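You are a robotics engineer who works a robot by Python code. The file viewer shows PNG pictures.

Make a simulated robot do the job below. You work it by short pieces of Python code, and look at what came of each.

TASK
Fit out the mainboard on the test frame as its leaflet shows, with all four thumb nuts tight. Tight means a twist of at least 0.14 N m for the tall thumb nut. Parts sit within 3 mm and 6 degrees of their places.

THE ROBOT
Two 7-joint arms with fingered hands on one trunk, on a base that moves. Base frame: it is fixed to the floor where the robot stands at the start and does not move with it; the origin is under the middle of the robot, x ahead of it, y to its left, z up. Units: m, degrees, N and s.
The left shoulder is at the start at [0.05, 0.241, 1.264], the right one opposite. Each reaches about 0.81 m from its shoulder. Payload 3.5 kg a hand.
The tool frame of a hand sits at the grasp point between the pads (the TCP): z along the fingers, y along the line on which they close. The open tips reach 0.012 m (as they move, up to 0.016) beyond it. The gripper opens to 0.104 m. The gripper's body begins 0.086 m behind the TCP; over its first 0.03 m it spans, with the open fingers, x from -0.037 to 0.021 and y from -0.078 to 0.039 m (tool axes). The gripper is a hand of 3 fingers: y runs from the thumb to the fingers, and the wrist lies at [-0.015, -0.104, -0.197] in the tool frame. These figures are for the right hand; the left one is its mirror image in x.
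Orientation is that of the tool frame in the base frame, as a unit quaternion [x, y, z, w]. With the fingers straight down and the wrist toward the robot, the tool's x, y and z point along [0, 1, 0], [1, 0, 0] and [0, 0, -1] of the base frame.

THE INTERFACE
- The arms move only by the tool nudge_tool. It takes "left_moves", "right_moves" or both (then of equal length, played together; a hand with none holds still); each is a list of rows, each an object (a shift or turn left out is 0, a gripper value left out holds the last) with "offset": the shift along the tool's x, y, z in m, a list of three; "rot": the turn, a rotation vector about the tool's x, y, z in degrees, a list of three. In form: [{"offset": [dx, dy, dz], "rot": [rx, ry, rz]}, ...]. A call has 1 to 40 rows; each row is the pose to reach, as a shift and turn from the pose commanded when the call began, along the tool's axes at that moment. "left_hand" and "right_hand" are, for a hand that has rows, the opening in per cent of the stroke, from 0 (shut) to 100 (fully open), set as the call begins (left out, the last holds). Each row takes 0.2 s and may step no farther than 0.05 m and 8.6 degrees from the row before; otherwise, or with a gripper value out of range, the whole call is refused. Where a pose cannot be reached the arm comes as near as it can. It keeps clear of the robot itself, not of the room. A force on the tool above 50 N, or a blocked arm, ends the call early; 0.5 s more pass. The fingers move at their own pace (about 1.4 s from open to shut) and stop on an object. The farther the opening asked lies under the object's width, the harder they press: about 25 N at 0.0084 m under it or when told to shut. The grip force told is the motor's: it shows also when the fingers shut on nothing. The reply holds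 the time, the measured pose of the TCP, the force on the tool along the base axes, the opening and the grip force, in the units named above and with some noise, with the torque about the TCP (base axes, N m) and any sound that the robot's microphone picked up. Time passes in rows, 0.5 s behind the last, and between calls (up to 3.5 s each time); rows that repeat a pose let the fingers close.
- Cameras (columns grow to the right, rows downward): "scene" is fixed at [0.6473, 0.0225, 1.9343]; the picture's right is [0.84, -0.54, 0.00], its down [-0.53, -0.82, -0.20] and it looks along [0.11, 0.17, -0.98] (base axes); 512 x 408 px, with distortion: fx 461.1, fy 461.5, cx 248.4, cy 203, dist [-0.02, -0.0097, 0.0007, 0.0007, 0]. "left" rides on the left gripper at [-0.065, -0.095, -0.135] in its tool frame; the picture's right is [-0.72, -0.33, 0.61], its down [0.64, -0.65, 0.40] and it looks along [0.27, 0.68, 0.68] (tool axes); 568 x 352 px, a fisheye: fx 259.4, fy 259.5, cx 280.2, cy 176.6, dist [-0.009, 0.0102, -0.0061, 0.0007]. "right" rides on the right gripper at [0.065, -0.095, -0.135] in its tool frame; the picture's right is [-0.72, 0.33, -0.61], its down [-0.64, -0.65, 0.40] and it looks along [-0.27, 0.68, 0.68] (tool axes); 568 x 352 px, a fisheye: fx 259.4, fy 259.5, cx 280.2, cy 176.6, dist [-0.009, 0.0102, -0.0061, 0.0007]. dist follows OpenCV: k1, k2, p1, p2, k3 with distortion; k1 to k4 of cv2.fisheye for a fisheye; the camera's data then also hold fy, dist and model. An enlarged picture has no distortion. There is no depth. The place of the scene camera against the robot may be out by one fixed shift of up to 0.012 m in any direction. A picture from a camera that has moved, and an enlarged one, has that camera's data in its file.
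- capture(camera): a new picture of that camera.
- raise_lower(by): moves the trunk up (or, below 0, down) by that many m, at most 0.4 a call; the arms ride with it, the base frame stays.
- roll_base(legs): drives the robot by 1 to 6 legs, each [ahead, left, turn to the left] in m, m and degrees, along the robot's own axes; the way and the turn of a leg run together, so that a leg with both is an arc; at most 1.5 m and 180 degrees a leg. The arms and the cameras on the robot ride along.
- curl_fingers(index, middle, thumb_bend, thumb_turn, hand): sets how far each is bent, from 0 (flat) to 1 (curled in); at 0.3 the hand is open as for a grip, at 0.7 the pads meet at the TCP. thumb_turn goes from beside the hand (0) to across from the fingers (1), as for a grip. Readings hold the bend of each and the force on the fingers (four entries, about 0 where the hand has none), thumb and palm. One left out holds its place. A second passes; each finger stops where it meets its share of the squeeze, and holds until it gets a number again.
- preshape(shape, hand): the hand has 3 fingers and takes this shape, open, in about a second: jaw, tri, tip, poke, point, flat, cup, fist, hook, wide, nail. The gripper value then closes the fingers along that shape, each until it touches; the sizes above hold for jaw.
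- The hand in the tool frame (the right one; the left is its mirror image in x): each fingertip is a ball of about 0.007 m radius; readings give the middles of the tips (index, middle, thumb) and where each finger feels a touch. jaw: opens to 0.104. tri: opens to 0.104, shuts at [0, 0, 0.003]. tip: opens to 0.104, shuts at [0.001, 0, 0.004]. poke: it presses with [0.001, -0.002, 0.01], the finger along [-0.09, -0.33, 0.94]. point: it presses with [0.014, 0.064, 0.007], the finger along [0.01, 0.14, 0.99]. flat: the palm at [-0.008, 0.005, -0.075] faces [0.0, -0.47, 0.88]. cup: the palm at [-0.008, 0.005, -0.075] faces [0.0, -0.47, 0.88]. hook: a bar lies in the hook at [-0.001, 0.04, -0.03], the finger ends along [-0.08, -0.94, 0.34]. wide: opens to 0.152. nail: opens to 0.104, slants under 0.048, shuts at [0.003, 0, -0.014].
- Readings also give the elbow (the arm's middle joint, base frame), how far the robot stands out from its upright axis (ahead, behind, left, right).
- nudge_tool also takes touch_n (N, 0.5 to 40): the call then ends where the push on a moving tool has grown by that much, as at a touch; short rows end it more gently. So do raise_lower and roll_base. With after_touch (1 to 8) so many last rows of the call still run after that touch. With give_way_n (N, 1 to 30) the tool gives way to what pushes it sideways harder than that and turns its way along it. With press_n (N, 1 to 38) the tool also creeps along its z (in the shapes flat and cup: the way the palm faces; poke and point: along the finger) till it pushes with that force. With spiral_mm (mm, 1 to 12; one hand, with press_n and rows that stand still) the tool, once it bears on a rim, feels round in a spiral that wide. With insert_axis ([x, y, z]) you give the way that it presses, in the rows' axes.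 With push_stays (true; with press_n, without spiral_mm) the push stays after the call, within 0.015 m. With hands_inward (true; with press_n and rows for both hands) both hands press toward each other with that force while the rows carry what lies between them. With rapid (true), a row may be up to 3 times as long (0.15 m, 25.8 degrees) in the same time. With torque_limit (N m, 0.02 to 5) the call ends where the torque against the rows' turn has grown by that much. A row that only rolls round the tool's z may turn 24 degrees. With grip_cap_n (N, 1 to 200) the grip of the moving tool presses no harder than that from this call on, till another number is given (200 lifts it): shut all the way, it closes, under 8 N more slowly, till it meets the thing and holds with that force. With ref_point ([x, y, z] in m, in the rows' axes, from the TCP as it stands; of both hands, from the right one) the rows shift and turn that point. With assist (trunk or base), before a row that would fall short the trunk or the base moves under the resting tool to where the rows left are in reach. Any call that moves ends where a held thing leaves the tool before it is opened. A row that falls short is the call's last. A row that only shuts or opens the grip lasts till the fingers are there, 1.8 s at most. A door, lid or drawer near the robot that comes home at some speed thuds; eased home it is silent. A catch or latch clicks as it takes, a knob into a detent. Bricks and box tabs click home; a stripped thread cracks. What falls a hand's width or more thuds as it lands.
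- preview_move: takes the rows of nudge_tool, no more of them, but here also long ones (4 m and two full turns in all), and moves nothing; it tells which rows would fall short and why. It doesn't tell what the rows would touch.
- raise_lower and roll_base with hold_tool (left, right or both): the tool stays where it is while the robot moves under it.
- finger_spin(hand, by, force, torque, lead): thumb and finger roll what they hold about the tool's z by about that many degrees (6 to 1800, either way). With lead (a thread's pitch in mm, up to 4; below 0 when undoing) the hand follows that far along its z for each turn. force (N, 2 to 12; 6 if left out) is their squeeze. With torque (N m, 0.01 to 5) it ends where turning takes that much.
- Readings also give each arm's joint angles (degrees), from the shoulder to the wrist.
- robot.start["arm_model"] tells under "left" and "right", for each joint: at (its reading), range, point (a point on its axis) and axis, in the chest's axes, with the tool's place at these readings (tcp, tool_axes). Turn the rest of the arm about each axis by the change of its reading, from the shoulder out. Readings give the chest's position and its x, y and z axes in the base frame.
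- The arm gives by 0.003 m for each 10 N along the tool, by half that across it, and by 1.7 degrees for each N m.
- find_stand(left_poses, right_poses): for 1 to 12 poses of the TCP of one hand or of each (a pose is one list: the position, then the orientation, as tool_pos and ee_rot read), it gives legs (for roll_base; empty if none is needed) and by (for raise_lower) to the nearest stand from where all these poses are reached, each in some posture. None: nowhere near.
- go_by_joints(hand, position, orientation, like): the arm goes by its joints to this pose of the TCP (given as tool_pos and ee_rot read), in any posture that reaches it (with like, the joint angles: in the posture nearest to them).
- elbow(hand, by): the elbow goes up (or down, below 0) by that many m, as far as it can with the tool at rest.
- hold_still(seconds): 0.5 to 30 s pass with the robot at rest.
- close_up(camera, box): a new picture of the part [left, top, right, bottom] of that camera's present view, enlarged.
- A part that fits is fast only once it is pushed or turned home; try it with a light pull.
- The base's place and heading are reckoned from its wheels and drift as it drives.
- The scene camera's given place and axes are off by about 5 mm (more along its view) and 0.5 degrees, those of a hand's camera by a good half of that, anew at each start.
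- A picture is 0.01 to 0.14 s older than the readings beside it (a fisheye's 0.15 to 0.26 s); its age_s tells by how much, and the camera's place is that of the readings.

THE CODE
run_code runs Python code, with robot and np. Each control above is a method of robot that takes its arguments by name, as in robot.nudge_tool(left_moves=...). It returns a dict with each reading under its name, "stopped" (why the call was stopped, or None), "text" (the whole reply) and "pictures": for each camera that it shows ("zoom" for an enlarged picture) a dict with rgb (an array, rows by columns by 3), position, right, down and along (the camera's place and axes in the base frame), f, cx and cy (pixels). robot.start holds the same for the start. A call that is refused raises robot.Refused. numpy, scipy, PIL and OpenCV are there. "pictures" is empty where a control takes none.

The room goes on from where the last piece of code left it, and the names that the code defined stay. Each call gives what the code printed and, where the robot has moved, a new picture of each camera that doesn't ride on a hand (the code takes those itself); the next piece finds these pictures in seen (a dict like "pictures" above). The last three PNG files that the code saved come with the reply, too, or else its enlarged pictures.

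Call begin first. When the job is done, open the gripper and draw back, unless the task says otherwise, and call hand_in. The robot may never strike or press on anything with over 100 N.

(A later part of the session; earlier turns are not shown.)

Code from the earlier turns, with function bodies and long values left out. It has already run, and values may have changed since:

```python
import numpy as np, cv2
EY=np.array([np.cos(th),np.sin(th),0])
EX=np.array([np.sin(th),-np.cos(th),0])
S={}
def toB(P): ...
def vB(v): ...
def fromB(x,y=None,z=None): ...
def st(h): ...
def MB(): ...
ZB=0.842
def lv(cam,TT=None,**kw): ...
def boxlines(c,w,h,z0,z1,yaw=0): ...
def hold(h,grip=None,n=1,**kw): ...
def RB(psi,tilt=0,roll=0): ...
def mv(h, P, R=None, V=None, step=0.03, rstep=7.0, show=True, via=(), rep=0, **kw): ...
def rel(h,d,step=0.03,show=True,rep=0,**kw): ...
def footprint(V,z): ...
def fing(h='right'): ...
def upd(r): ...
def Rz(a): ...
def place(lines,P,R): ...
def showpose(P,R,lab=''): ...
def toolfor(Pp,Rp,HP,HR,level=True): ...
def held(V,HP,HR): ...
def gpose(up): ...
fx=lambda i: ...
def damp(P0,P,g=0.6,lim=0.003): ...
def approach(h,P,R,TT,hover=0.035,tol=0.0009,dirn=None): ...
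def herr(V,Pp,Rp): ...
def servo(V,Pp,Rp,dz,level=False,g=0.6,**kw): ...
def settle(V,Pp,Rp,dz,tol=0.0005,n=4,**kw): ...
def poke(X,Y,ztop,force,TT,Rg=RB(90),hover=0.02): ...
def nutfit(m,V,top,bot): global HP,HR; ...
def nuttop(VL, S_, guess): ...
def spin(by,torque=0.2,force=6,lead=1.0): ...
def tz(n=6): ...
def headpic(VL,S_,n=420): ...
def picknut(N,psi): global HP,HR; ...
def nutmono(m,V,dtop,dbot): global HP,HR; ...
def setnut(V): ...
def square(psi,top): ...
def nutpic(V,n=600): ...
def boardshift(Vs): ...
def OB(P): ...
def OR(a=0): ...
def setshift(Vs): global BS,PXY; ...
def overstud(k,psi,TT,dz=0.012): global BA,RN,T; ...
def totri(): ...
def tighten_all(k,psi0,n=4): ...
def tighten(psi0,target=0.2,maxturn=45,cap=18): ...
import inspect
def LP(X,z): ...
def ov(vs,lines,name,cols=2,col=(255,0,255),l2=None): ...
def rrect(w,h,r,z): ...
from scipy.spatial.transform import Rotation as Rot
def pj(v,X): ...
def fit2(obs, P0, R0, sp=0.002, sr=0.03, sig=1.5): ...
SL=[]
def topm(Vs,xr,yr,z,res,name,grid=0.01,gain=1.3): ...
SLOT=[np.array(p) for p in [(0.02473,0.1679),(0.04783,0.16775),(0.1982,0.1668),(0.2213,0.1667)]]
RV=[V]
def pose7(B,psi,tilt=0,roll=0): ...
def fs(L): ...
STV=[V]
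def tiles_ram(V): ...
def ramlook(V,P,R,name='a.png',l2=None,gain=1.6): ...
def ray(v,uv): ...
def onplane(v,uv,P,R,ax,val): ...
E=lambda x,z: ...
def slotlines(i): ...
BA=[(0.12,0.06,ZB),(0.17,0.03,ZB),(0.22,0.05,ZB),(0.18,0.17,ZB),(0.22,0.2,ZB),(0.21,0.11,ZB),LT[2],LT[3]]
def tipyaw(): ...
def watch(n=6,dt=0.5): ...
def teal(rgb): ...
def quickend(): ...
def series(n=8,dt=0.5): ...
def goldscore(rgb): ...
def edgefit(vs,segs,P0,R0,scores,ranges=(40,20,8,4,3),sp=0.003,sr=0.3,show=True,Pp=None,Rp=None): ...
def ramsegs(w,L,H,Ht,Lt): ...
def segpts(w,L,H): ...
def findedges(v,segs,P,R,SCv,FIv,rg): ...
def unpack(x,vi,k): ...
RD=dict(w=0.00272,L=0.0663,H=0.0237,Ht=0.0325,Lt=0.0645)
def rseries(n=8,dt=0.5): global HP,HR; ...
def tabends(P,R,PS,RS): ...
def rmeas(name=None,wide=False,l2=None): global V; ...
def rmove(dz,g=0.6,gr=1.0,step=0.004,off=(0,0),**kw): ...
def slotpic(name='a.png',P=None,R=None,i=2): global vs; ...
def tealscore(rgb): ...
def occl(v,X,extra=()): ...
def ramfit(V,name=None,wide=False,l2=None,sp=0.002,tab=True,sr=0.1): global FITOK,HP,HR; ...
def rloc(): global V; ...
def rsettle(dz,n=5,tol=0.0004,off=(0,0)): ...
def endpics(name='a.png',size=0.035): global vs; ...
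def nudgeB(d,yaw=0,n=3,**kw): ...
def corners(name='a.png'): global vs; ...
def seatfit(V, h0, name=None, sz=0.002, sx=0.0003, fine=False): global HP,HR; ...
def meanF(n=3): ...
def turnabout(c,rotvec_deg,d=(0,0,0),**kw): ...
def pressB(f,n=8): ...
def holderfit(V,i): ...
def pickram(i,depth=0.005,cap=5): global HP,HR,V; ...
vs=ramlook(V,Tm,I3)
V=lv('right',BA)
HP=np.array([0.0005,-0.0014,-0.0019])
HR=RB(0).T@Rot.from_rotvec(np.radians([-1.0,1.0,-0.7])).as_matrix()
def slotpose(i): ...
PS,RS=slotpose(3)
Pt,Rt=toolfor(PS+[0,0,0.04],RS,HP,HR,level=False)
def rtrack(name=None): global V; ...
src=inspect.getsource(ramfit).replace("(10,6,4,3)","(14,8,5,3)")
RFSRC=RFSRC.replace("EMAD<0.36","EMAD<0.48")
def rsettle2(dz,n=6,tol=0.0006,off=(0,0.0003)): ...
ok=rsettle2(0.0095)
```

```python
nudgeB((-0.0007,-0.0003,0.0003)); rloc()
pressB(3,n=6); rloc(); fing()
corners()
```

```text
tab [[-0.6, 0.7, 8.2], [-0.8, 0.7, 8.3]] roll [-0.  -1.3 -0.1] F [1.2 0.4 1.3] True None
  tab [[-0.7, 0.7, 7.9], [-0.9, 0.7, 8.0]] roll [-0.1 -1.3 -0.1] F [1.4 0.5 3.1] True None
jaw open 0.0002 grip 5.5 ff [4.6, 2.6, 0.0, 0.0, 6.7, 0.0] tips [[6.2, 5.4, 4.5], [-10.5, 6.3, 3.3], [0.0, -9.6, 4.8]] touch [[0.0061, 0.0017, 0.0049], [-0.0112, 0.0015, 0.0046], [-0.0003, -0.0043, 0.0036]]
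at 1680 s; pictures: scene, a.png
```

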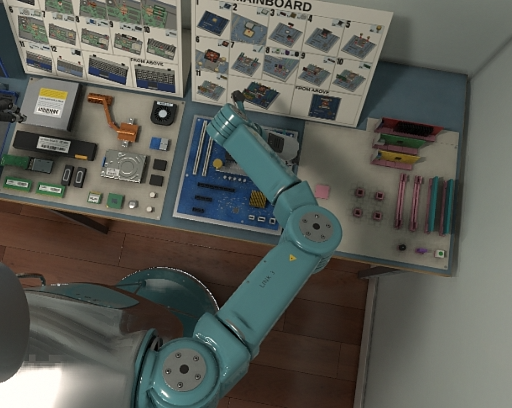

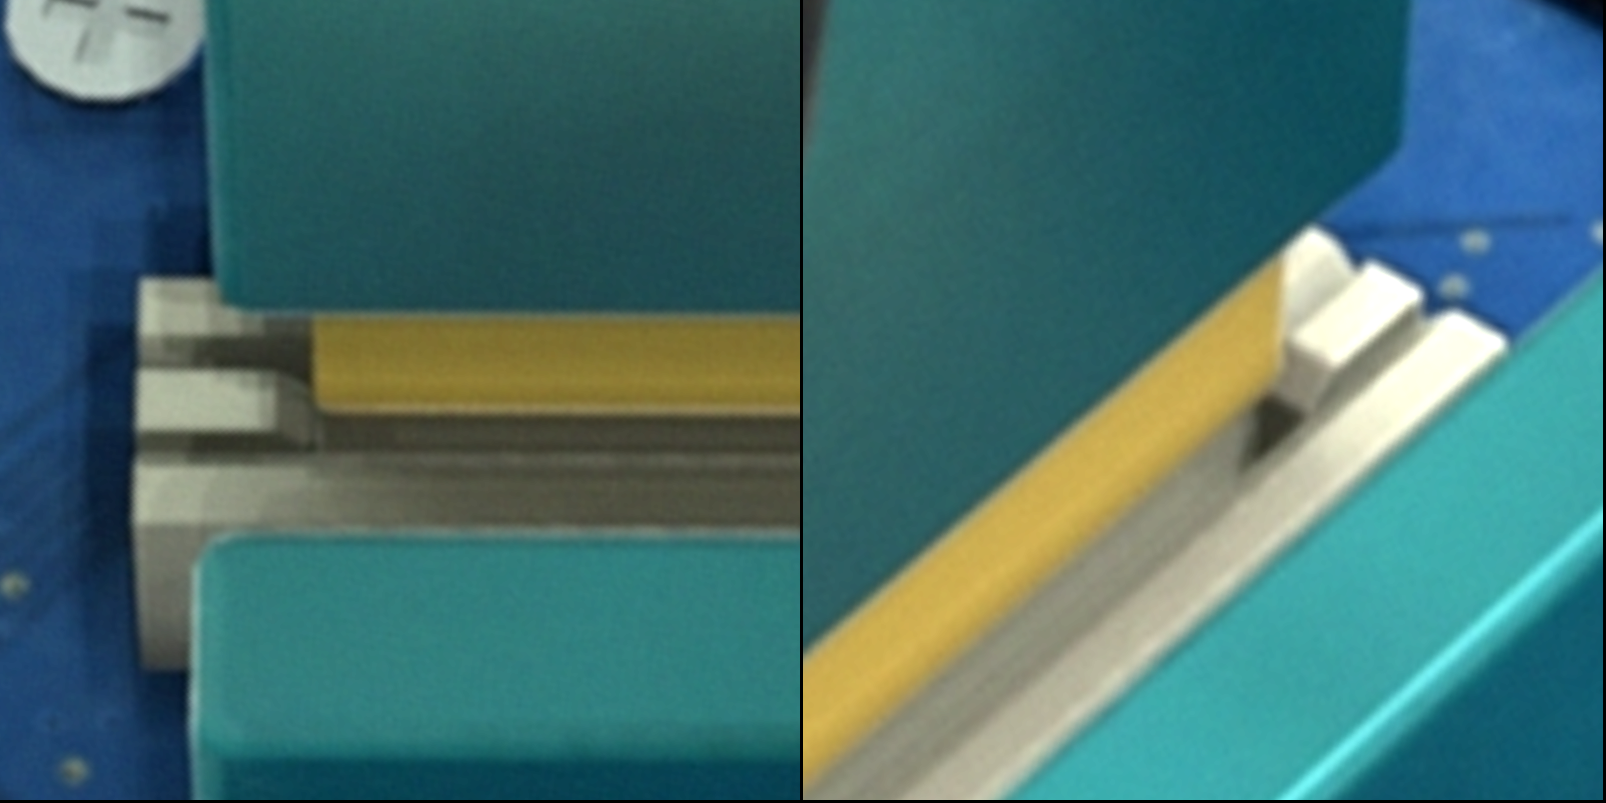

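```python
nudgeB((0.0002,-0.0002,0.0016)); rtrack()
corners('b.png')
pressB(2.5,n=6); rtrack(); fing()
corners()
```

```text
edges [(25, 0.1), (8, -0.3), (25, -0.1), (14, -0.1), (20, 0.3), (15, -0.1), (2, -0.0), (10, -0.1), (3, -1.0), (10, 0.1)] mad 0.13 sd [0.15 0.1  0.2 ] [0.18 0.18 0.11]
OK in tool [ 0.6 -1.9 -2.2] rot [-1.7 -1.9  0.3] world [-0.2 -3.9 -0.5] [219.6 167.7 882.7]
  tab [[0.7, 0.6, 8.1], [0.3, 0.6, 8.5]] F [-0.2  0.9  0.8] True None
edges [(25, 0.1), (8, -0.4), (25, -0.1), (14, -0.0), (20, 0.3), (15, -0.1), (3, -0.4), (10, -0.0), (3, -1.3), (10, -0.1)] mad 0.15 sd [0.14 0.1  0.2 ] [0.18 0.18 0.11]
OK in tool [ 0.6 -1.8 -2.3] rot [-1.8 -2.2  0.3] world [-0.4 -4.2 -0.5] [219.5 167.8 882.3]
  tab [[0.8, 0.6, 7.5], [0.4, 0.6, 8.3]] F [ 1.  -0.2  3.1] True None
jaw open 0.0002 grip 4.9 ff [4.6, 2.7, 0.0, 0.0, 6.8, 0.0] tips [[6.2, 5.4, 4.5], [-10.5, 6.3, 3.3], [0.0, -9.6, 4.8]] touch [[0.0058, 0.0025, 0.0049], [-0.0109, 0.002, 0.004], [0.0008, -0.0034, 0.003]]
at 1683 s; pictures: scene, b.png, a.png
```

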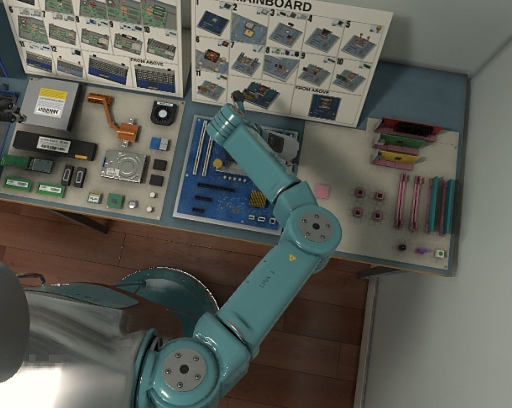

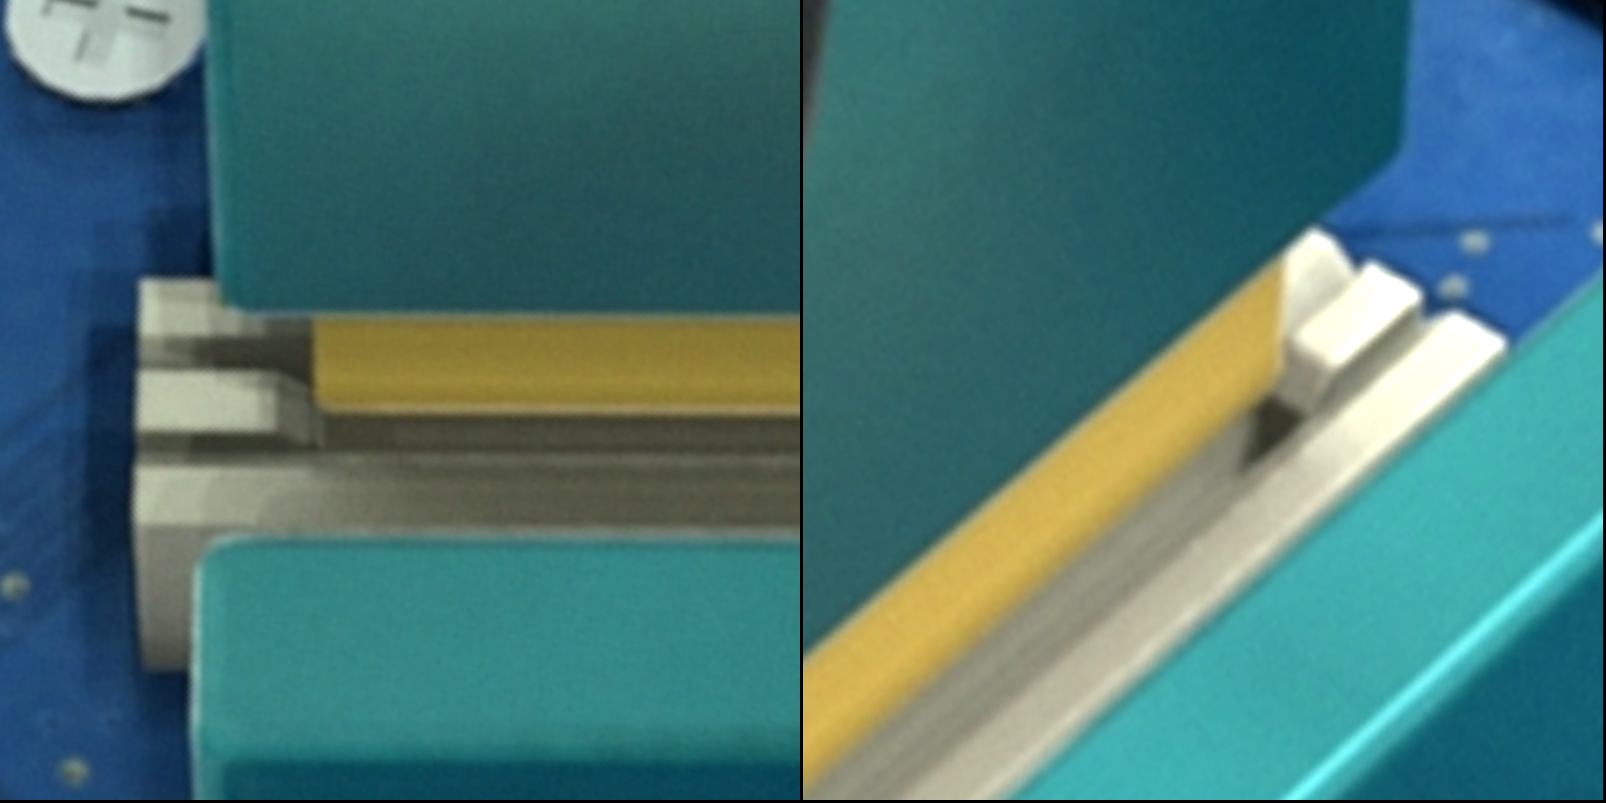

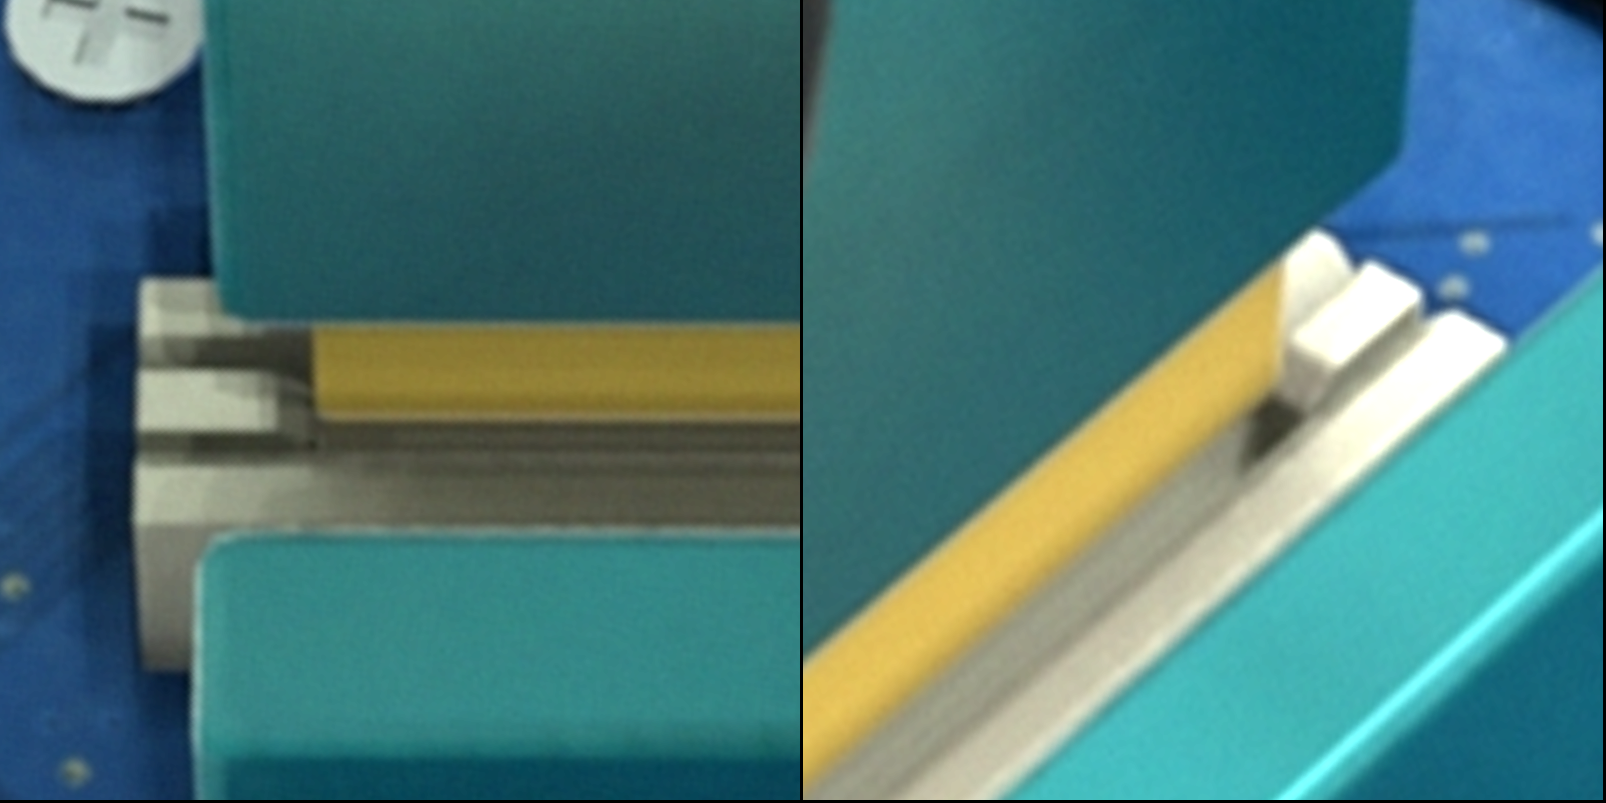

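```python
nudgeB((0.0038,-0.0002,0.0),n=5); rtrack()
pressB(4,n=6); rtrack(); fing()
corners()
```

```text
edges [(25, -0.2), (7, -0.1), (25, -0.4), (18, -0.4), (20, 0.1), (16, 0.1), (3, 1.3), (10, -0.1), (3, 0.1), (10, 0.3)] mad 0.19 sd [0.17 0.11 0.17] [0.16 0.21 0.14]
OK in tool [ 0.9 -0.6 -2.4] rot [-1.7  6.9  0.1] world [-0.2  4.9 -0.6] [224.8 167.3 881.9]
  tab [[1.0, 0.3, 7.3], [0.4, 0.3, 7.8]] F [0.3 0.8 2.2] True None
edges [(25, -0.0), (7, -0.1), (25, -0.1), (18, -0.2), (20, 0.1), (16, 0.2), (3, 1.0), (10, -0.3), (3, -0.2), (10, -0.0)] mad 0.15 sd [0.19 0.12 0.18] [0.17 0.21 0.15]
OK in tool [ 0.8 -0.4 -2.6] rot [-1.7  7.4  0.2] world [-0.2  5.4 -0.5] [225.1 167.3 881.6]
  tab [[0.9, 0.4, 7.1], [0.5, 0.4, 7.5]] F [-0.9  0.8  2.8] True None
jaw open 0.0002 grip 5.3 ff [5.1, 2.3, 0.0, 0.0, 8.0, 0.1] tips [[5.8, 6.2, 4.7], [-10.7, 7.3, 4.3], [0.8, -10.1, 2.4]] touch [[0.0064, 0.002, 0.0045], [-0.0109, 0.0015, 0.003], [-0.0001, -0.0042, 0.0041]]
at 1686 s; pictures: scene, a.png
```

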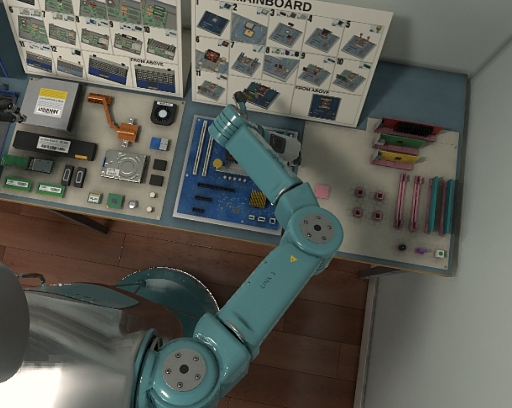

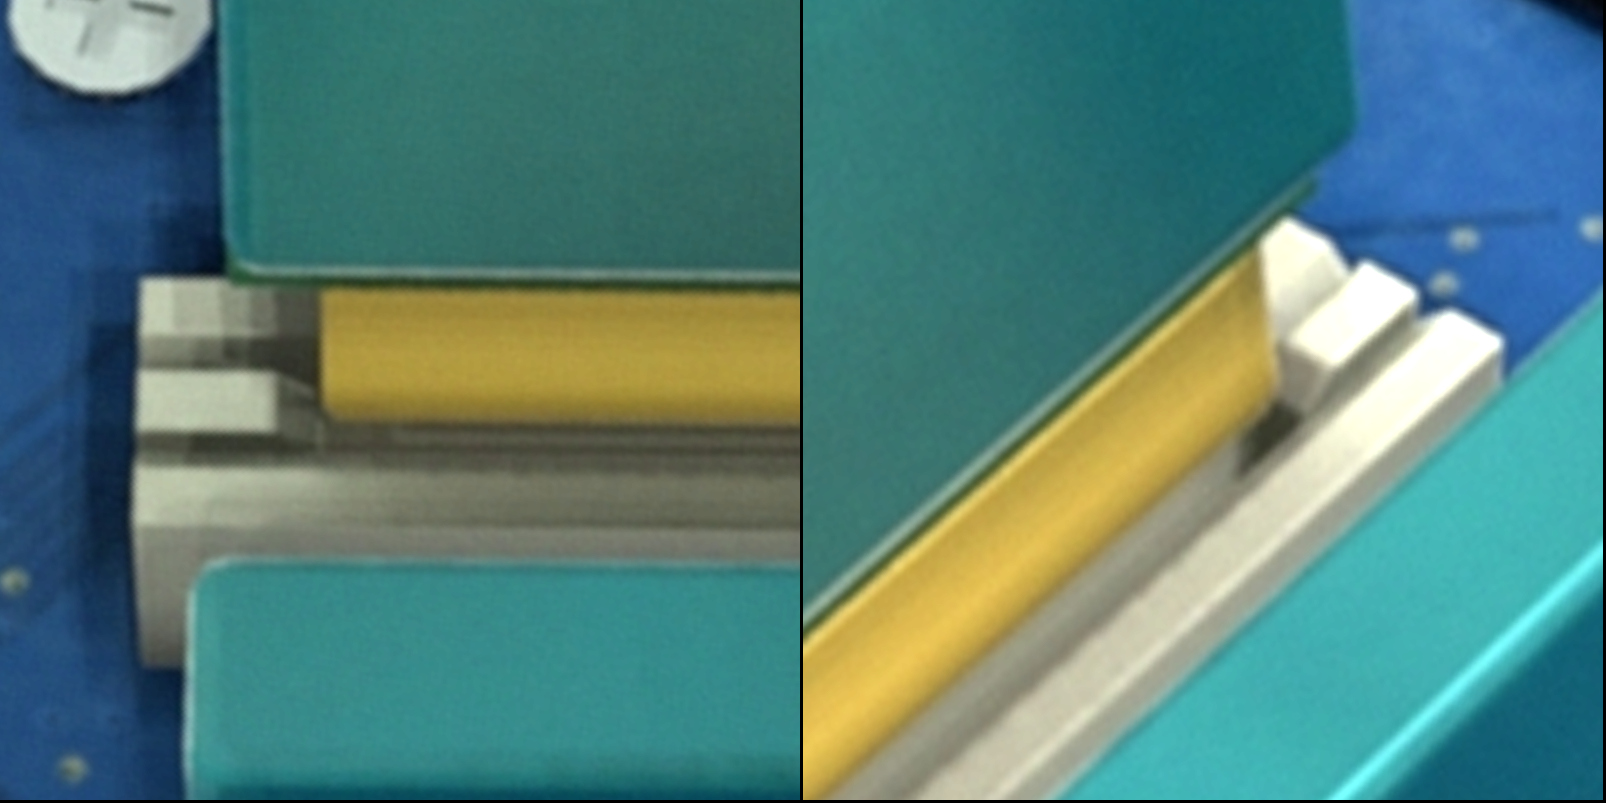

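```python
a,b=vs; O=PS-[0,0,RD['Ht']]
for vv,uv in [(a,(400,425)),(b,(1255-803,418))]:
    print([ (onplane(vv,uv,O,RS,2,h)*1000).round(2).tolist() for h in (0.0065,0.007,0.0075)])
for vv,uv in [(a,(275,432)),(a,(275,369)),(a,(135,527)),(a,(141,277)),(a,(140,464)),(b,(1331-803,372)),(b,(1289-803,343)),(b,(1502-803,343)),(b,(1452-803,310))]:
    print((onplane(vv,uv,O,RS,2,0.008)*1000).round(2))
print('chamfer foot',(onplane(a,(315,446),O,RS,0,-0.00095)*1000).round(2),(onplane(b,(1305-803,408),O,RS,0,-0.00095)*1000).round(2))
W=SL[1]; W.top((0.214,0.229),(0.222,0.240),ZB+0.008,0.00003,'a.png',grid=0.001,gain=1.6)
W.top((0.214,0.229),(0.094,0.112),ZB+0.008,0.00003,'b.png',grid=0.001,gain=1.6)
```

```text
[[0.02, 61.99, 6.5], [-0.28, 61.99, 7.0], [-0.58, 61.98, 7.5]]
[[0.0, -63.87, 6.5], [-0.3, -63.49, 7.0], [-0.6, -63.11, 7.5]]
[-1.14 65.42  8.  ]
[ 0.89 65.46  8.  ]
[-4.21 69.18  8.  ]
[ 3.86 69.25  8.  ]
[-2.21 69.1   8.  ]
[ -1.43 -65.44   8.  ]
[  0.17 -65.59   8.  ]
[ -4.44 -69.3    8.  ]
[ -2.56 -69.45   8.  ]
chamfer foot [-0.95 64.33  6.94] [ -0.95 -64.9    6.69]
at 1686 s; pictures: a.png, b.png
```

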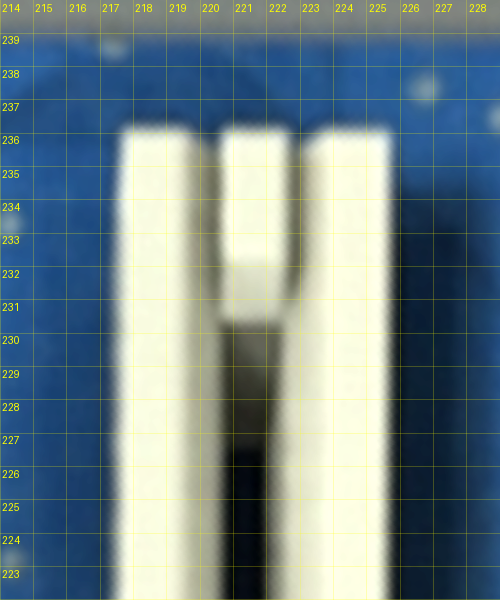

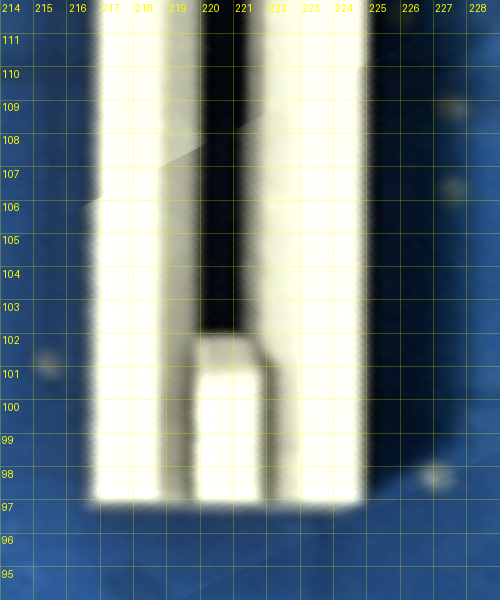

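```python
def seatinfo(h0=0.007):
    global V,HP,HR
    V=lv('right',BA,show=False); P,R=seatfit(V,h0,sz=0.003,sx=0.0003); print('  F',vB(S['right_ft_force']).round(1)); fing()
    return P,R
hold('right',0,n=3,grip_cap_n=12); seatinfo()
pressB(9,n=7); P,R=seatinfo()
corners()
```

```text
Traceback (most recent call last):
  File "code185", line 5, in <module>
    hold('right',0,n=3,grip_cap_n=12); seatinfo()
                                       ~~~~~~~~^^
  File "code185", line 3, in seatinfo
    V=lv('right',BA,show=False); P,R=seatfit(V,h0,sz=0.003,sx=0.0003); print('  F',vB(S['right_ft_force']).round(1)); fing()
                                     ~~~~~~~^^^^^^^^^^^^^^^^^^^^^^^^^
  File "code168", line 4, in seatfit
    V.tile(PS+np.array([0,0.012,-0.012]),0.15); t=V.tiles[-1]
                                                  ~~~~~~~^^^^
IndexError: list index out of range
at 1686 s; pictures: scene
```

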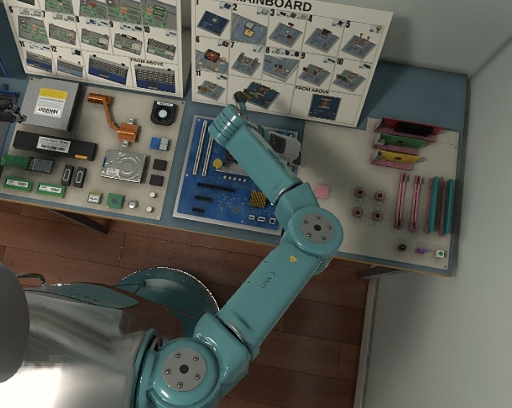

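```python
import dis
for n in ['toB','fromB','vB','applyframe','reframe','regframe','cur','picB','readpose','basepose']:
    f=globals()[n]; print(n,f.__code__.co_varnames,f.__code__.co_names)
dis.dis(toB); dis.dis(fromB)
print(MB, O)
Wv=STV[-1]; print(Wv.toolP, Wv.S['right_tool_pos'])
```

```text
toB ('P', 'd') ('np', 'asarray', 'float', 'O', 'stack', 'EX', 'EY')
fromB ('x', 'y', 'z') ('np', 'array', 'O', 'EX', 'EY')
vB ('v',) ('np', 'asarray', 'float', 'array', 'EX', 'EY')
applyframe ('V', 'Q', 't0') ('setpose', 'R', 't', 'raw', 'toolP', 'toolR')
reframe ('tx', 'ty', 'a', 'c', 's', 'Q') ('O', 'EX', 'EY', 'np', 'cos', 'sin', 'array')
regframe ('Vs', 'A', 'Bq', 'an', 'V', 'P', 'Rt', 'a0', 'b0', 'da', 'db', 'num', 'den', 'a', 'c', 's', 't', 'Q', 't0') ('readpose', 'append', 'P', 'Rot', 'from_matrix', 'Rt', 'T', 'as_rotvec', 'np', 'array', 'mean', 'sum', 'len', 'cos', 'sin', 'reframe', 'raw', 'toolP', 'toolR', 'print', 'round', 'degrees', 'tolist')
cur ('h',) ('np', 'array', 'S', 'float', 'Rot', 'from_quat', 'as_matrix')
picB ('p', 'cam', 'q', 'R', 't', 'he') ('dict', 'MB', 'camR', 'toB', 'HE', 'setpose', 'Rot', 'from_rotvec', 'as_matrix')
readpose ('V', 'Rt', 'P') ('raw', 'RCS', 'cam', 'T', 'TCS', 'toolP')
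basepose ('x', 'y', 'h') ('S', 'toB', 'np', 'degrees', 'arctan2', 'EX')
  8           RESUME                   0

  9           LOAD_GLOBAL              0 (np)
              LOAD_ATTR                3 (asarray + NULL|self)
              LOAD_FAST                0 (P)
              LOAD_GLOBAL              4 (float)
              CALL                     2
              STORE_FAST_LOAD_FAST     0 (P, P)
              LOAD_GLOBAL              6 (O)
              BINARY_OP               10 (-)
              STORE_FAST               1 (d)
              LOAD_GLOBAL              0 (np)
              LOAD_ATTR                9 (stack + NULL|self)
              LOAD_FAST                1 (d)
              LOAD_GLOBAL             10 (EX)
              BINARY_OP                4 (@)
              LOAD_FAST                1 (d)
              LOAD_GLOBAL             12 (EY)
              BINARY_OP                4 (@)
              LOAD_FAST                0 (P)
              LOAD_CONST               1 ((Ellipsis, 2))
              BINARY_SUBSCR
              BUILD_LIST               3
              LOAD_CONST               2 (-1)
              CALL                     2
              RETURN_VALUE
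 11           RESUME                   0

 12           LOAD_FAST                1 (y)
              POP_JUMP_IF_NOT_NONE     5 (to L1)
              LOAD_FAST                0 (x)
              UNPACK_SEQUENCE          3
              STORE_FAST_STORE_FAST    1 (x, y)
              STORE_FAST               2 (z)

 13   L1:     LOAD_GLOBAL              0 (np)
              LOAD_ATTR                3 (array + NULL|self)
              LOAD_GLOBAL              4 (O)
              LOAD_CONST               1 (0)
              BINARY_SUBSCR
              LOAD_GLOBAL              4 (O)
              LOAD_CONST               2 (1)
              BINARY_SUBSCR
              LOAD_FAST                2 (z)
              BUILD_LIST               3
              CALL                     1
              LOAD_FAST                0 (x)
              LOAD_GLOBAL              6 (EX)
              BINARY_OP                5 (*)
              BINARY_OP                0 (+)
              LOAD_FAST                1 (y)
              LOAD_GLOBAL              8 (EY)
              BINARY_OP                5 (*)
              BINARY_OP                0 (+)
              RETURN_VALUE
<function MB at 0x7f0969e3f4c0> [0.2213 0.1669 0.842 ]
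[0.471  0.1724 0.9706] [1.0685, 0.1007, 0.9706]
at 1686 s; pictures: none, as the robot has not moved
```

```python
cands=[np.array(q.S['right_tool_pos'])-q.toolP[0]*EX-q.toolP[1]*EY for q in (RV[2],RV[3],STV[0],STV[1])]
print(np.round(cands,5))
O=np.array([cands[0][0],cands[0][1],0.0]); O_SAVE=O.copy()
import types
def gnames(code):
    s={i.argval for i in dis.get_instructions(code) if i.opname=='LOAD_GLOBAL'}
    for c in code.co_consts:
        if hasattr(c,'co_code'): s|=gnames(c)
    return s
use={}
for n,f in list(globals().items()):
    fl=[f] if isinstance(f,types.FunctionType) else ([m_ for m_ in vars(f).values() if isinstance(m_,types.FunctionType)] if isinstance(f,type) else [])
    for ff in fl:
        if ff.__globals__ is globals():
            for g_ in gnames(ff.__code__):
                if g_ in globals() and len(g_)<=3: use.setdefault(g_,set()).add(n)
for k_,s_ in sorted(use.items()): print(k_,type(globals()[k_]).__name__,sorted(s_)[:8])
st('right')
P,R=seatinfo()
```

```text
[[0.6032 0.288  0.979 ]
 [0.6032 0.288  0.9734]
 [0.6032 0.288  0.9913]
 [0.6032 0.288  0.9706]]
AM dict ['fk_chest', 'ik_chest']
B2T function ['nutfit', 'nutmono', 'picknut', 'ramfit', 'rseries', 'seatfit']
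BA list ['overstud', 'rloc', 'rmeas', 'rtrack', 'seatinfo', 'servo', 'setnut', 'square']
BS ndarray ['OB', 'OR']
BT list ['grabcal', 'lv', 'picknut', 'reloc']
CP ndarray ['gpose']
CR ndarray ['gpose']
EX ndarray ['MB', 'Rpsi', 'basepose', 'dirB', 'f', 'fromB', 'reframe', 'toB']
EY ndarray ['MB', 'Rpsi', 'dirB', 'fromB', 'reframe', 'toB', 'vB']
F ndarray ['nutfit', 'nutmono', 'picknut']
GR ndarray ['board_obs']
HE dict ['cam2tool', 'picB', 'tool2cam']
HP ndarray ['endpics', 'herr', 'nutfit', 'nutmono', 'overstud', 'picknut', 'ramfit', 'rloc']
HR ndarray ['endpics', 'herr', 'nutfit', 'nutmono', 'overstud', 'picknut', 'ramfit', 'rloc']
I3 ndarray ['holderfit', 'nutpic']
LEX ndarray ['leaf_obs']
LEY ndarray ['leaf_obs']
LG ndarray ['leaf_obs']
LO ndarray ['leaf_obs']
LT list ['grabcal', 'picknut']
LXR tuple ['leaf_obs']
LYR tuple ['leaf_obs']
MB function ['RB', 'View', 'mv', 'picB']
NM list ['nutpic', 'overstud']
O ndarray ['fromB', 'reframe', 'toB']
OB function ['occl', 'overstud', 'setshift']
OBS list ['rr']
PIX ndarray ['board_obs']
PS ndarray ['corners', 'endpics', 'rloc', 'rmeas', 'rmove', 'rsettle2', 'rtrack', 'seatfit']
PXY ndarray ['boardshift', 'fit_he', 'loc']
RAM list ['endpics', 'ramfit', 'ramlook', 'seatfit', 'slotpic']
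RB function ['picknut', 'pickram', 'ramfit', 'rseries', 'square', 'tighten', 'toolfor']
RC0 ndarray ['log']
RCS dict ['cam2tool', 'readpose', 'tool2cam']
RD dict ['holderfit', 'ramfit', 'rmove', 'rseries', 'seatfit', 'tabends']
RES float ['board_obs', 'coarse', 'getobs']
RN ndarray ['overstud', 'setnut']
RS ndarray ['endpics', 'rloc', 'rmeas', 'rmove', 'rsettle2', 'rtrack', 'seatfit', 'slotpic']
Rg ndarray ['gpose']
Rot type ['Rpsi', 'Rz', 'ba', 'ba2', 'boardshift', 'cam2tool', 'cur', 'edgefit']
Rz function ['OR', 'nudgeB', 'overstud', 'picknut', 'slotpose']
S dict ['View', '_upd', 'approach', 'basepose', 'cur', 'f', 'fing', 'fk']
STV list ['approach']
T ndarray ['nutpic', 'overstud', 'setnut', 'square', 'tighten']
T2B function ['footprint', 'held', 'tipcirc', 'toollook']
TCS dict ['cam2tool', 'readpose', 'tool2cam']
TQ dict ['tighten_all']
V View ['corners', 'endpics', 'pickram', 'rloc', 'rmeas', 'rmove', 'rsettle2', 'rtrack']
VL View ['side']
XR tuple ['board_obs', 'coarse', 'getobs', 'reloc']
YR tuple ['board_obs', 'coarse', 'getobs', 'reloc']
ZB float ['Mont', 'board_obs', 'boardshift', 'coarse', 'loc', 'nutpic', 'nuttop', 'occl']
cap function ['View', 'log', 'look']
cur function ['View', '_go', 'go', 'log', 'mv', 'parkleft', 'prev', 'rel']
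cv2 module ['View', 'board_obs', 'coarse', 'draw', 'edgefit', 'getobs', 'goldscore', 'gray']
dis module ['gnames']
est function ['nudgeB', 'pickram', 'pressB', 'rseries', 'turnabout']
fix function ['look']
fk function ['log']
go function ['overstud', 'parkleft', 'trygo']
loc function ['lv', 'reloc', 'setshift']
lv function ['approach', 'overstud', 'picknut', 'poke', 'rloc', 'rmeas', 'rtrack', 'seatinfo']
med ndarray ['coarse']
mv function ['approach', 'nudgeB', 'picknut', 'pickram', 'poke', 'rmove', 'servo', 'square']
np module ['B2T', 'E', 'LP', 'MB', 'Mont', 'OB', 'OR', 'Rpsi']
nud function ['_go', 'go', 'hold', 'mv', 'rel', 'tighten']
onz function ['Mont']
os module ['topm']
ov function ['endpics', 'ramfit', 'ramlook', 'seatfit', 'slotpic']
pj function ['edgefit', 'findedges', 'fit2', 'occl', 'rr']
pnp function ['fit_he', 'loc']
ray function ['Mont', 'look', 'onplane', 'onz', 'tri']
rel function ['picknut', 'totri']
st function ['_go', 'approach', 'go', 'mv', 'rel', 'setnut', 'spin']
toB function ['View', 'basepose', 'f', 'log', 'mv', 'parkleft', 'picB', 'side']
tri function ['Mont']
tz function ['tighten']
upd function ['drive', 'nud', 'rseries', 'series', 'spin', 'totri', 'trygo', 'tz']
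vB function ['herr', 'meanF', 'pickram', 'psi_of', 'rloc', 'rmeas', 'rtrack', 'seatinfo']
vs list ['corners', 'endpics', 'slotpic']
right B [226.1 166.8 879.1] psi -1.0 z [ 0.034  0.026 -0.999] F [-0.5  1.   4.5] T [-0.02 -0.01 -0.02] open 0.0002 grip 12.4 q [67, 36, -83, 80, 42, -105, 137] elb [ 290.  -55. 1145.] stop None
edges [(25, 0.1), (8, -0.0), (25, 0.0), (19, 0.0), (3, 1.1), (10, -0.1), (3, -0.0), (10, 0.2)] mad 0.11 sd [0.17 0.11 0.24] [0.2  0.34 0.16]
seatfit tab [[0.2, 0.5, 7.6], [0.2, 0.5, 7.7]] rot [-0.   5.7  0. ] in tool [ 0.8 -0.8 -3.2]
  F [-0.5  1.   4.5]
jaw open 0.0002 grip 12.4 ff [8.7, 4.2, 0.1, 0.0, 13.5, 0.0] tips [[7.4, 6.3, 5.1], [-10.7, 7.3, 4.3], [-0.2, -8.9, 2.4]] touch [[0.0071, 0.0024, 0.0042], [-0.0115, 0.0017, 0.0034], [-0.0007, -0.0041, 0.004]]
at 1686 s; pictures: 4214_zoom.png, 4215_zoom.png, 4216_zoom.png
```

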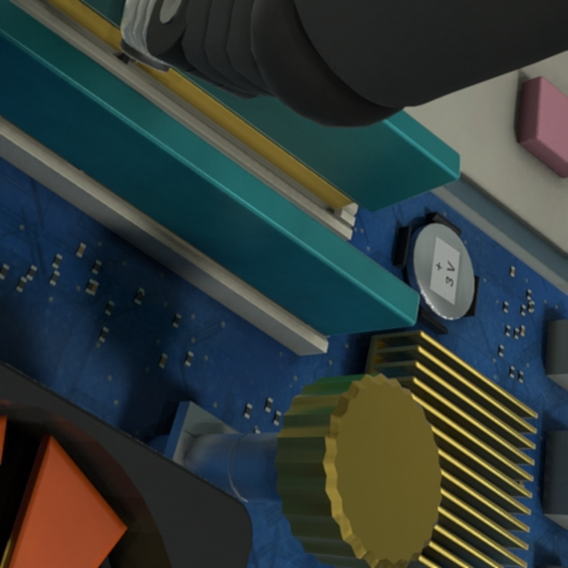

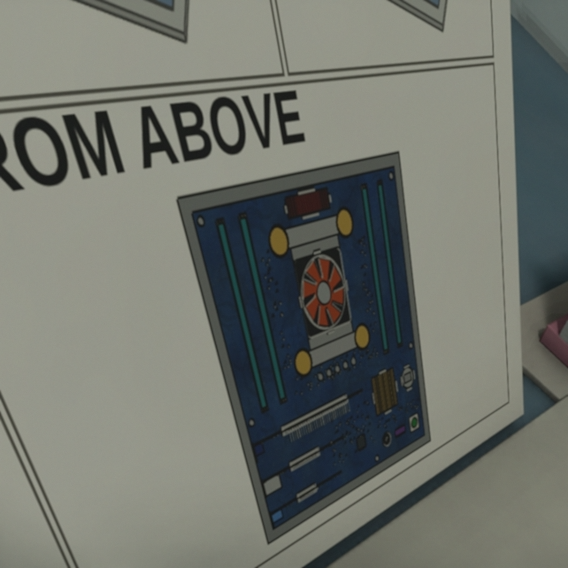

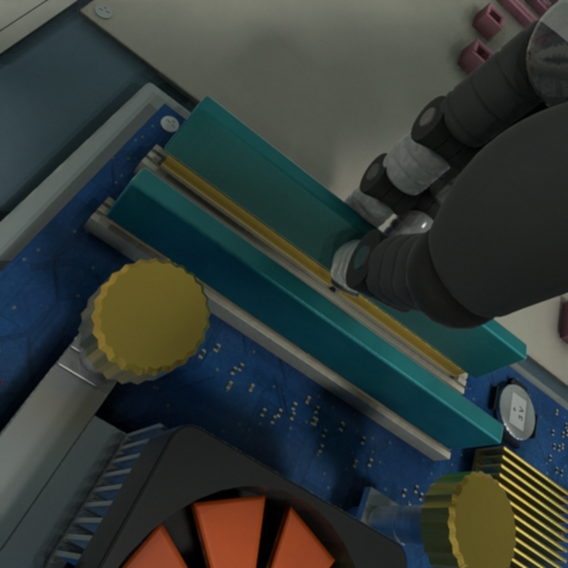

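```python
pressB(9,n=7); P,R=seatinfo()
corners()
```

```text
edges [(25, 0.1), (8, -0.0), (25, 0.0), (18, 0.0), (3, 1.0), (10, -0.1), (3, 0.0), (10, 0.2)] mad 0.11 sd [0.17 0.1  0.23] [0.19 0.35 0.16]
seatfit tab [[0.2, 0.4, 6.7], [0.3, 0.4, 7.3]] rot [-0.2  6.3  0. ] in tool [ 0.8 -0.8 -3.6]
  F [ 0.5 -0.4  9.4]
jaw open 0.0002 grip 12.2 ff [8.9, 4.8, 0.0, 0.0, 14.7, 0.0] tips [[7.4, 6.3, 5.1], [-10.7, 7.3, 4.3], [-0.2, -8.9, 2.4]] touch [[0.0069, 0.0022, 0.0043], [-0.0111, 0.0023, 0.0028], [-0.0002, -0.0042, 0.0035]]
at 1688 s; pictures: scene, a.png
```

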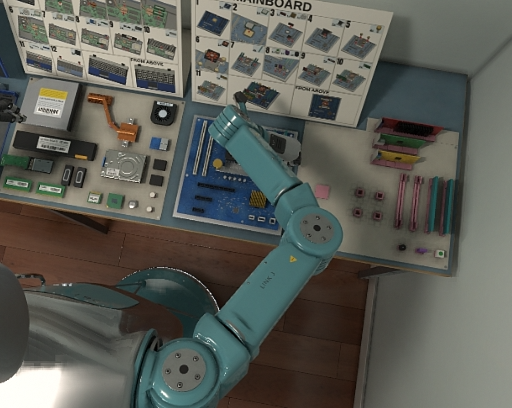

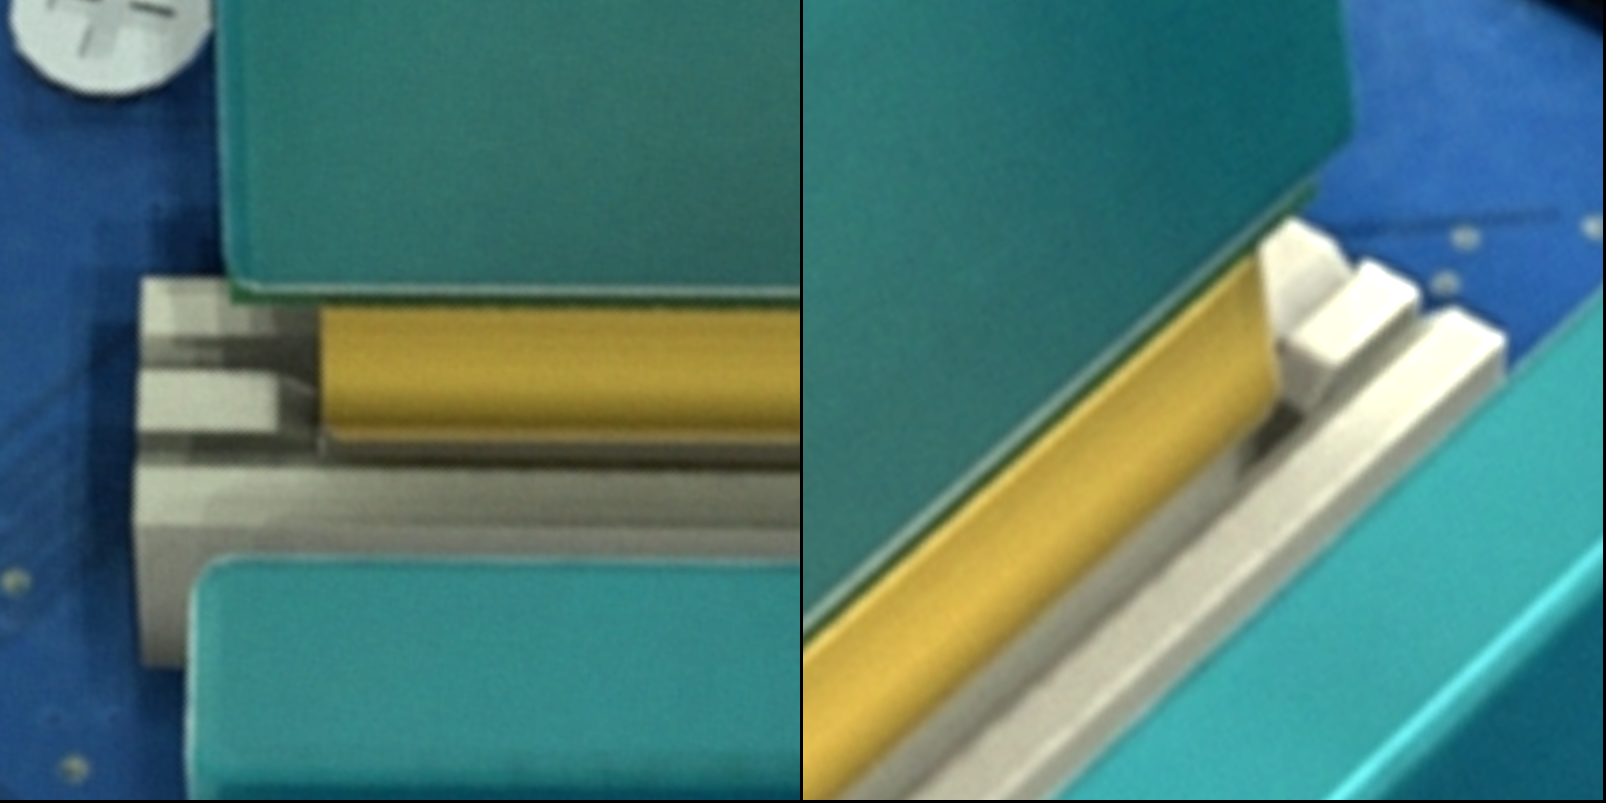

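```python
hold('right',0,n=3,grip_cap_n=22); P,R=seatinfo()
roll=np.degrees(Rot.from_matrix(RS.T@R).as_rotvec())[1]
nudgeB((-0.026*np.radians(roll-2)*0.8,0,0)); seatinfo()
pressB(16,n=7); P,R=seatinfo(0.005)
corners()
```

```text
edges [(25, 0.1), (7, -0.0), (25, 0.1), (20, -0.0), (3, 0.9), (10, -0.1), (3, -0.0), (10, 0.2)] mad 0.12 sd [0.17 0.11 0.23] [0.19 0.36 0.16]
seatfit tab [[0.1, 0.5, 6.8], [0.2, 0.5, 7.3]] rot [-0.2  6.9  0. ] in tool [ 0.7 -0.2 -3.9]
  F [-0.5 -0.8  7.6]
jaw open 0.0002 grip 21.9 ff [16.5, 8.4, 0.0, 0.0, 26.0, 0.1] tips [[7.4, 6.3, 5.1], [-10.5, 7.0, 3.2], [1.0, -8.3, 2.7]] touch [[0.0067, 0.0015, 0.0043], [-0.0102, 0.0019, 0.0029], [0.0008, -0.0034, 0.0036]]
edges [(25, 0.1), (7, -0.1), (25, 0.0), (20, -0.0), (3, 0.7), (10, -0.2), (3, -0.0), (10, 0.2)] mad 0.13 sd [0.17 0.11 0.23] [0.19 0.35 0.16]
seatfit tab [[0.2, 0.5, 6.8], [0.2, 0.5, 7.3]] rot [-0.2  6.3  0. ] in tool [ 0.9  0.  -3.9]
  F [1.5 1.3 6.1]
jaw open 0.0002 grip 22.0 ff [16.4, 8.9, 0.1, 0.0, 25.0, 0.0] tips [[5.5, 6.0, 4.6], [-10.5, 7.0, 3.2], [1.0, -8.3, 2.7]] touch [[0.0047, 0.0026, 0.0039], [-0.0096, 0.002, 0.0026], [0.0021, -0.0043, 0.0022]]
edges [(25, 0.1), (7, -0.1), (25, 0.0), (19, 0.0), (3, 0.3), (10, -0.1), (3, -0.1), (10, 0.2)] mad 0.08 sd [0.17 0.11 0.23] [0.19 0.35 0.16]
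seatfit tab [[0.1, 0.5, 4.8], [0.2, 0.5, 5.8]] rot [-0.5  6.   0. ] in tool [ 0.4 -0.  -4.6]
  F [ 2.5  0.9 15.4]
jaw open 0.0002 grip 22.4 ff [16.2, 10.0, 0.0, 0.0, 26.3, 0.1] tips [[5.5, 6.0, 4.6], [-12.5, 6.9, 4.3], [-0.3, -8.0, 2.3]] touch [[0.0052, 0.0022, 0.0042], [-0.0112, 0.0017, 0.0032], [-0.0009, -0.004, 0.0032]]
at 1691 s; pictures: scene, a.png
```

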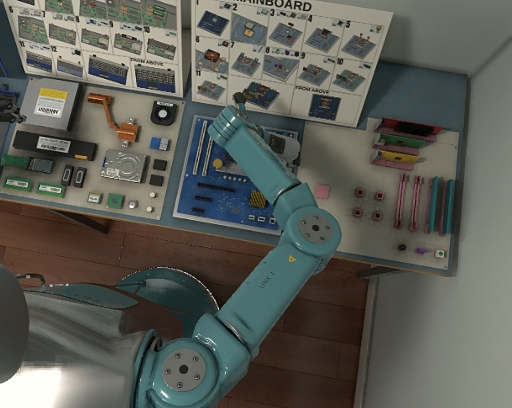

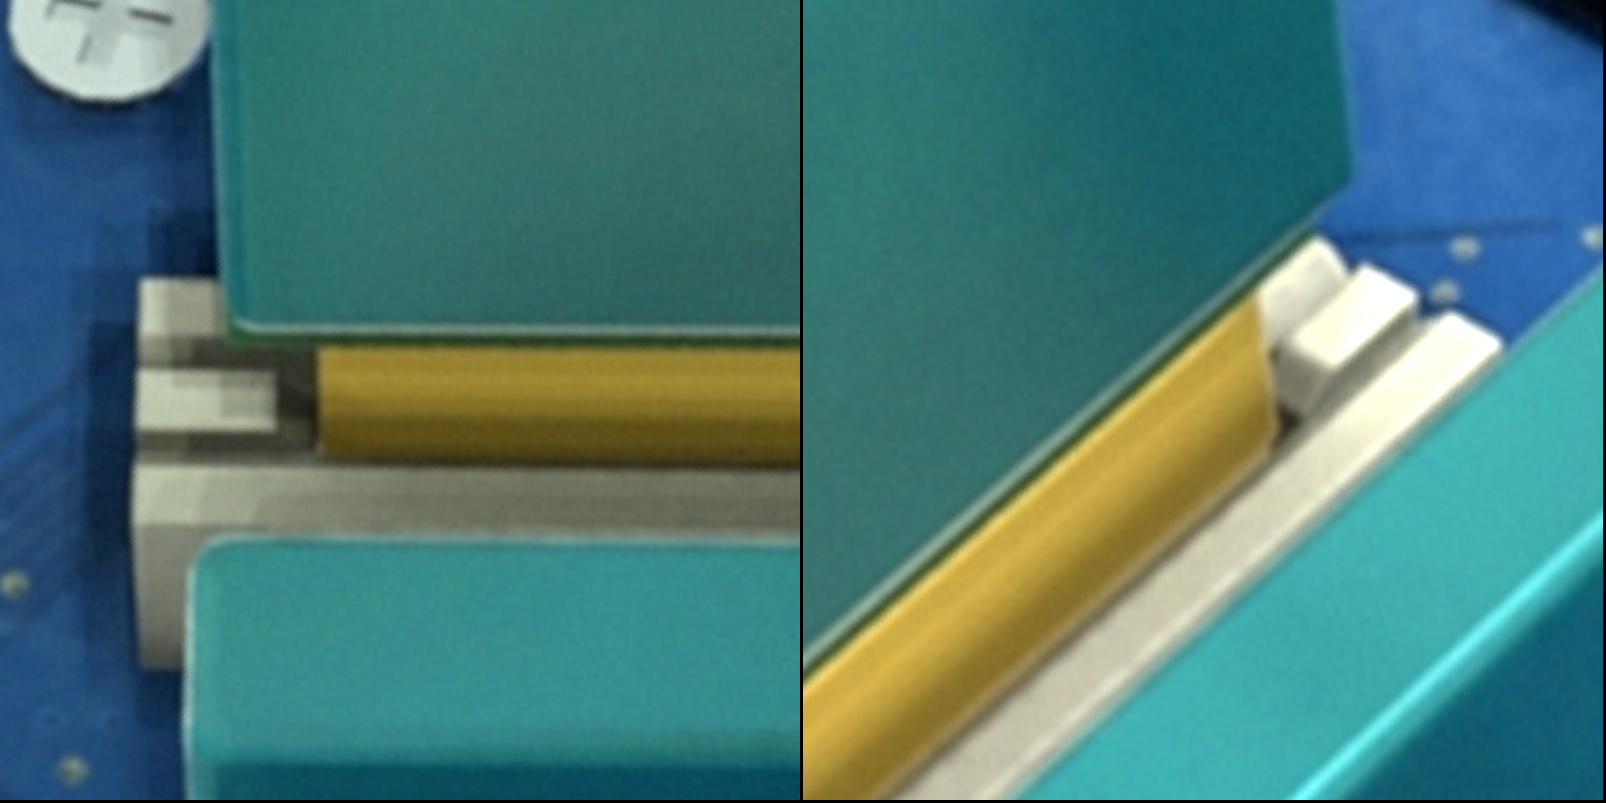

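```python
turnabout(np.array([PS[0],PS[1],ZB+0.006]),(0,-4,0),d=(0.0004,0,0.0008)); seatinfo(0.005)
pressB(21,n=7); P,R=seatinfo(0.003)
corners()
```

```text
edges [(25, 0.1), (7, -0.1), (25, 0.1), (18, -0.0), (3, 0.8), (10, -0.2), (3, 0.2), (10, 0.0)] mad 0.13 sd [0.16 0.11 0.23] [0.19 0.32 0.15]
seatfit tab [[0.2, 0.5, 4.9], [0.2, 0.5, 5.9]] rot [-0.4 -0.2  0. ] in tool [ 0.4 -0.4 -4.7]
  F [ 1.   0.9 14.9]
jaw open 0.0002 grip 22.1 ff [15.8, 9.7, 0.0, 0.0, 24.7, 0.0] tips [[5.5, 6.0, 4.6], [-12.5, 6.9, 4.3], [-1.1, -7.1, 2.8]] touch [[0.0043, 0.0021, 0.004], [-0.0133, 0.0022, 0.0031], [0.0003, -0.0046, 0.0025]]
  >> heard: snap
edges [(25, 0.1), (7, -0.1), (25, 0.1), (17, -0.0), (3, 1.0), (10, -0.0), (3, 0.3), (10, 0.1)] mad 0.17 sd [0.16 0.11 0.24] [0.2  0.35 0.15]
seatfit tab [[0.2, 0.6, 2.3], [0.3, 0.6, 2.1]] rot [0.1 0.1 0. ] in tool [ 0.7 -0.4 -5.1]
  F [ 1.5 -1.7 20. ]
jaw open 0.0002 grip 22.4 ff [17.1, 9.6, 0.0, 0.0, 27.3, 0.1] tips [[5.5, 6.0, 4.6], [-10.0, 7.0, 4.0], [-0.2, -8.0, 2.5]] touch [[0.0053, 0.0023, 0.0037], [-0.01, 0.002, 0.0033], [0.0003, -0.0043, 0.0029]]
at 1695 s; pictures: scene, a.png
```

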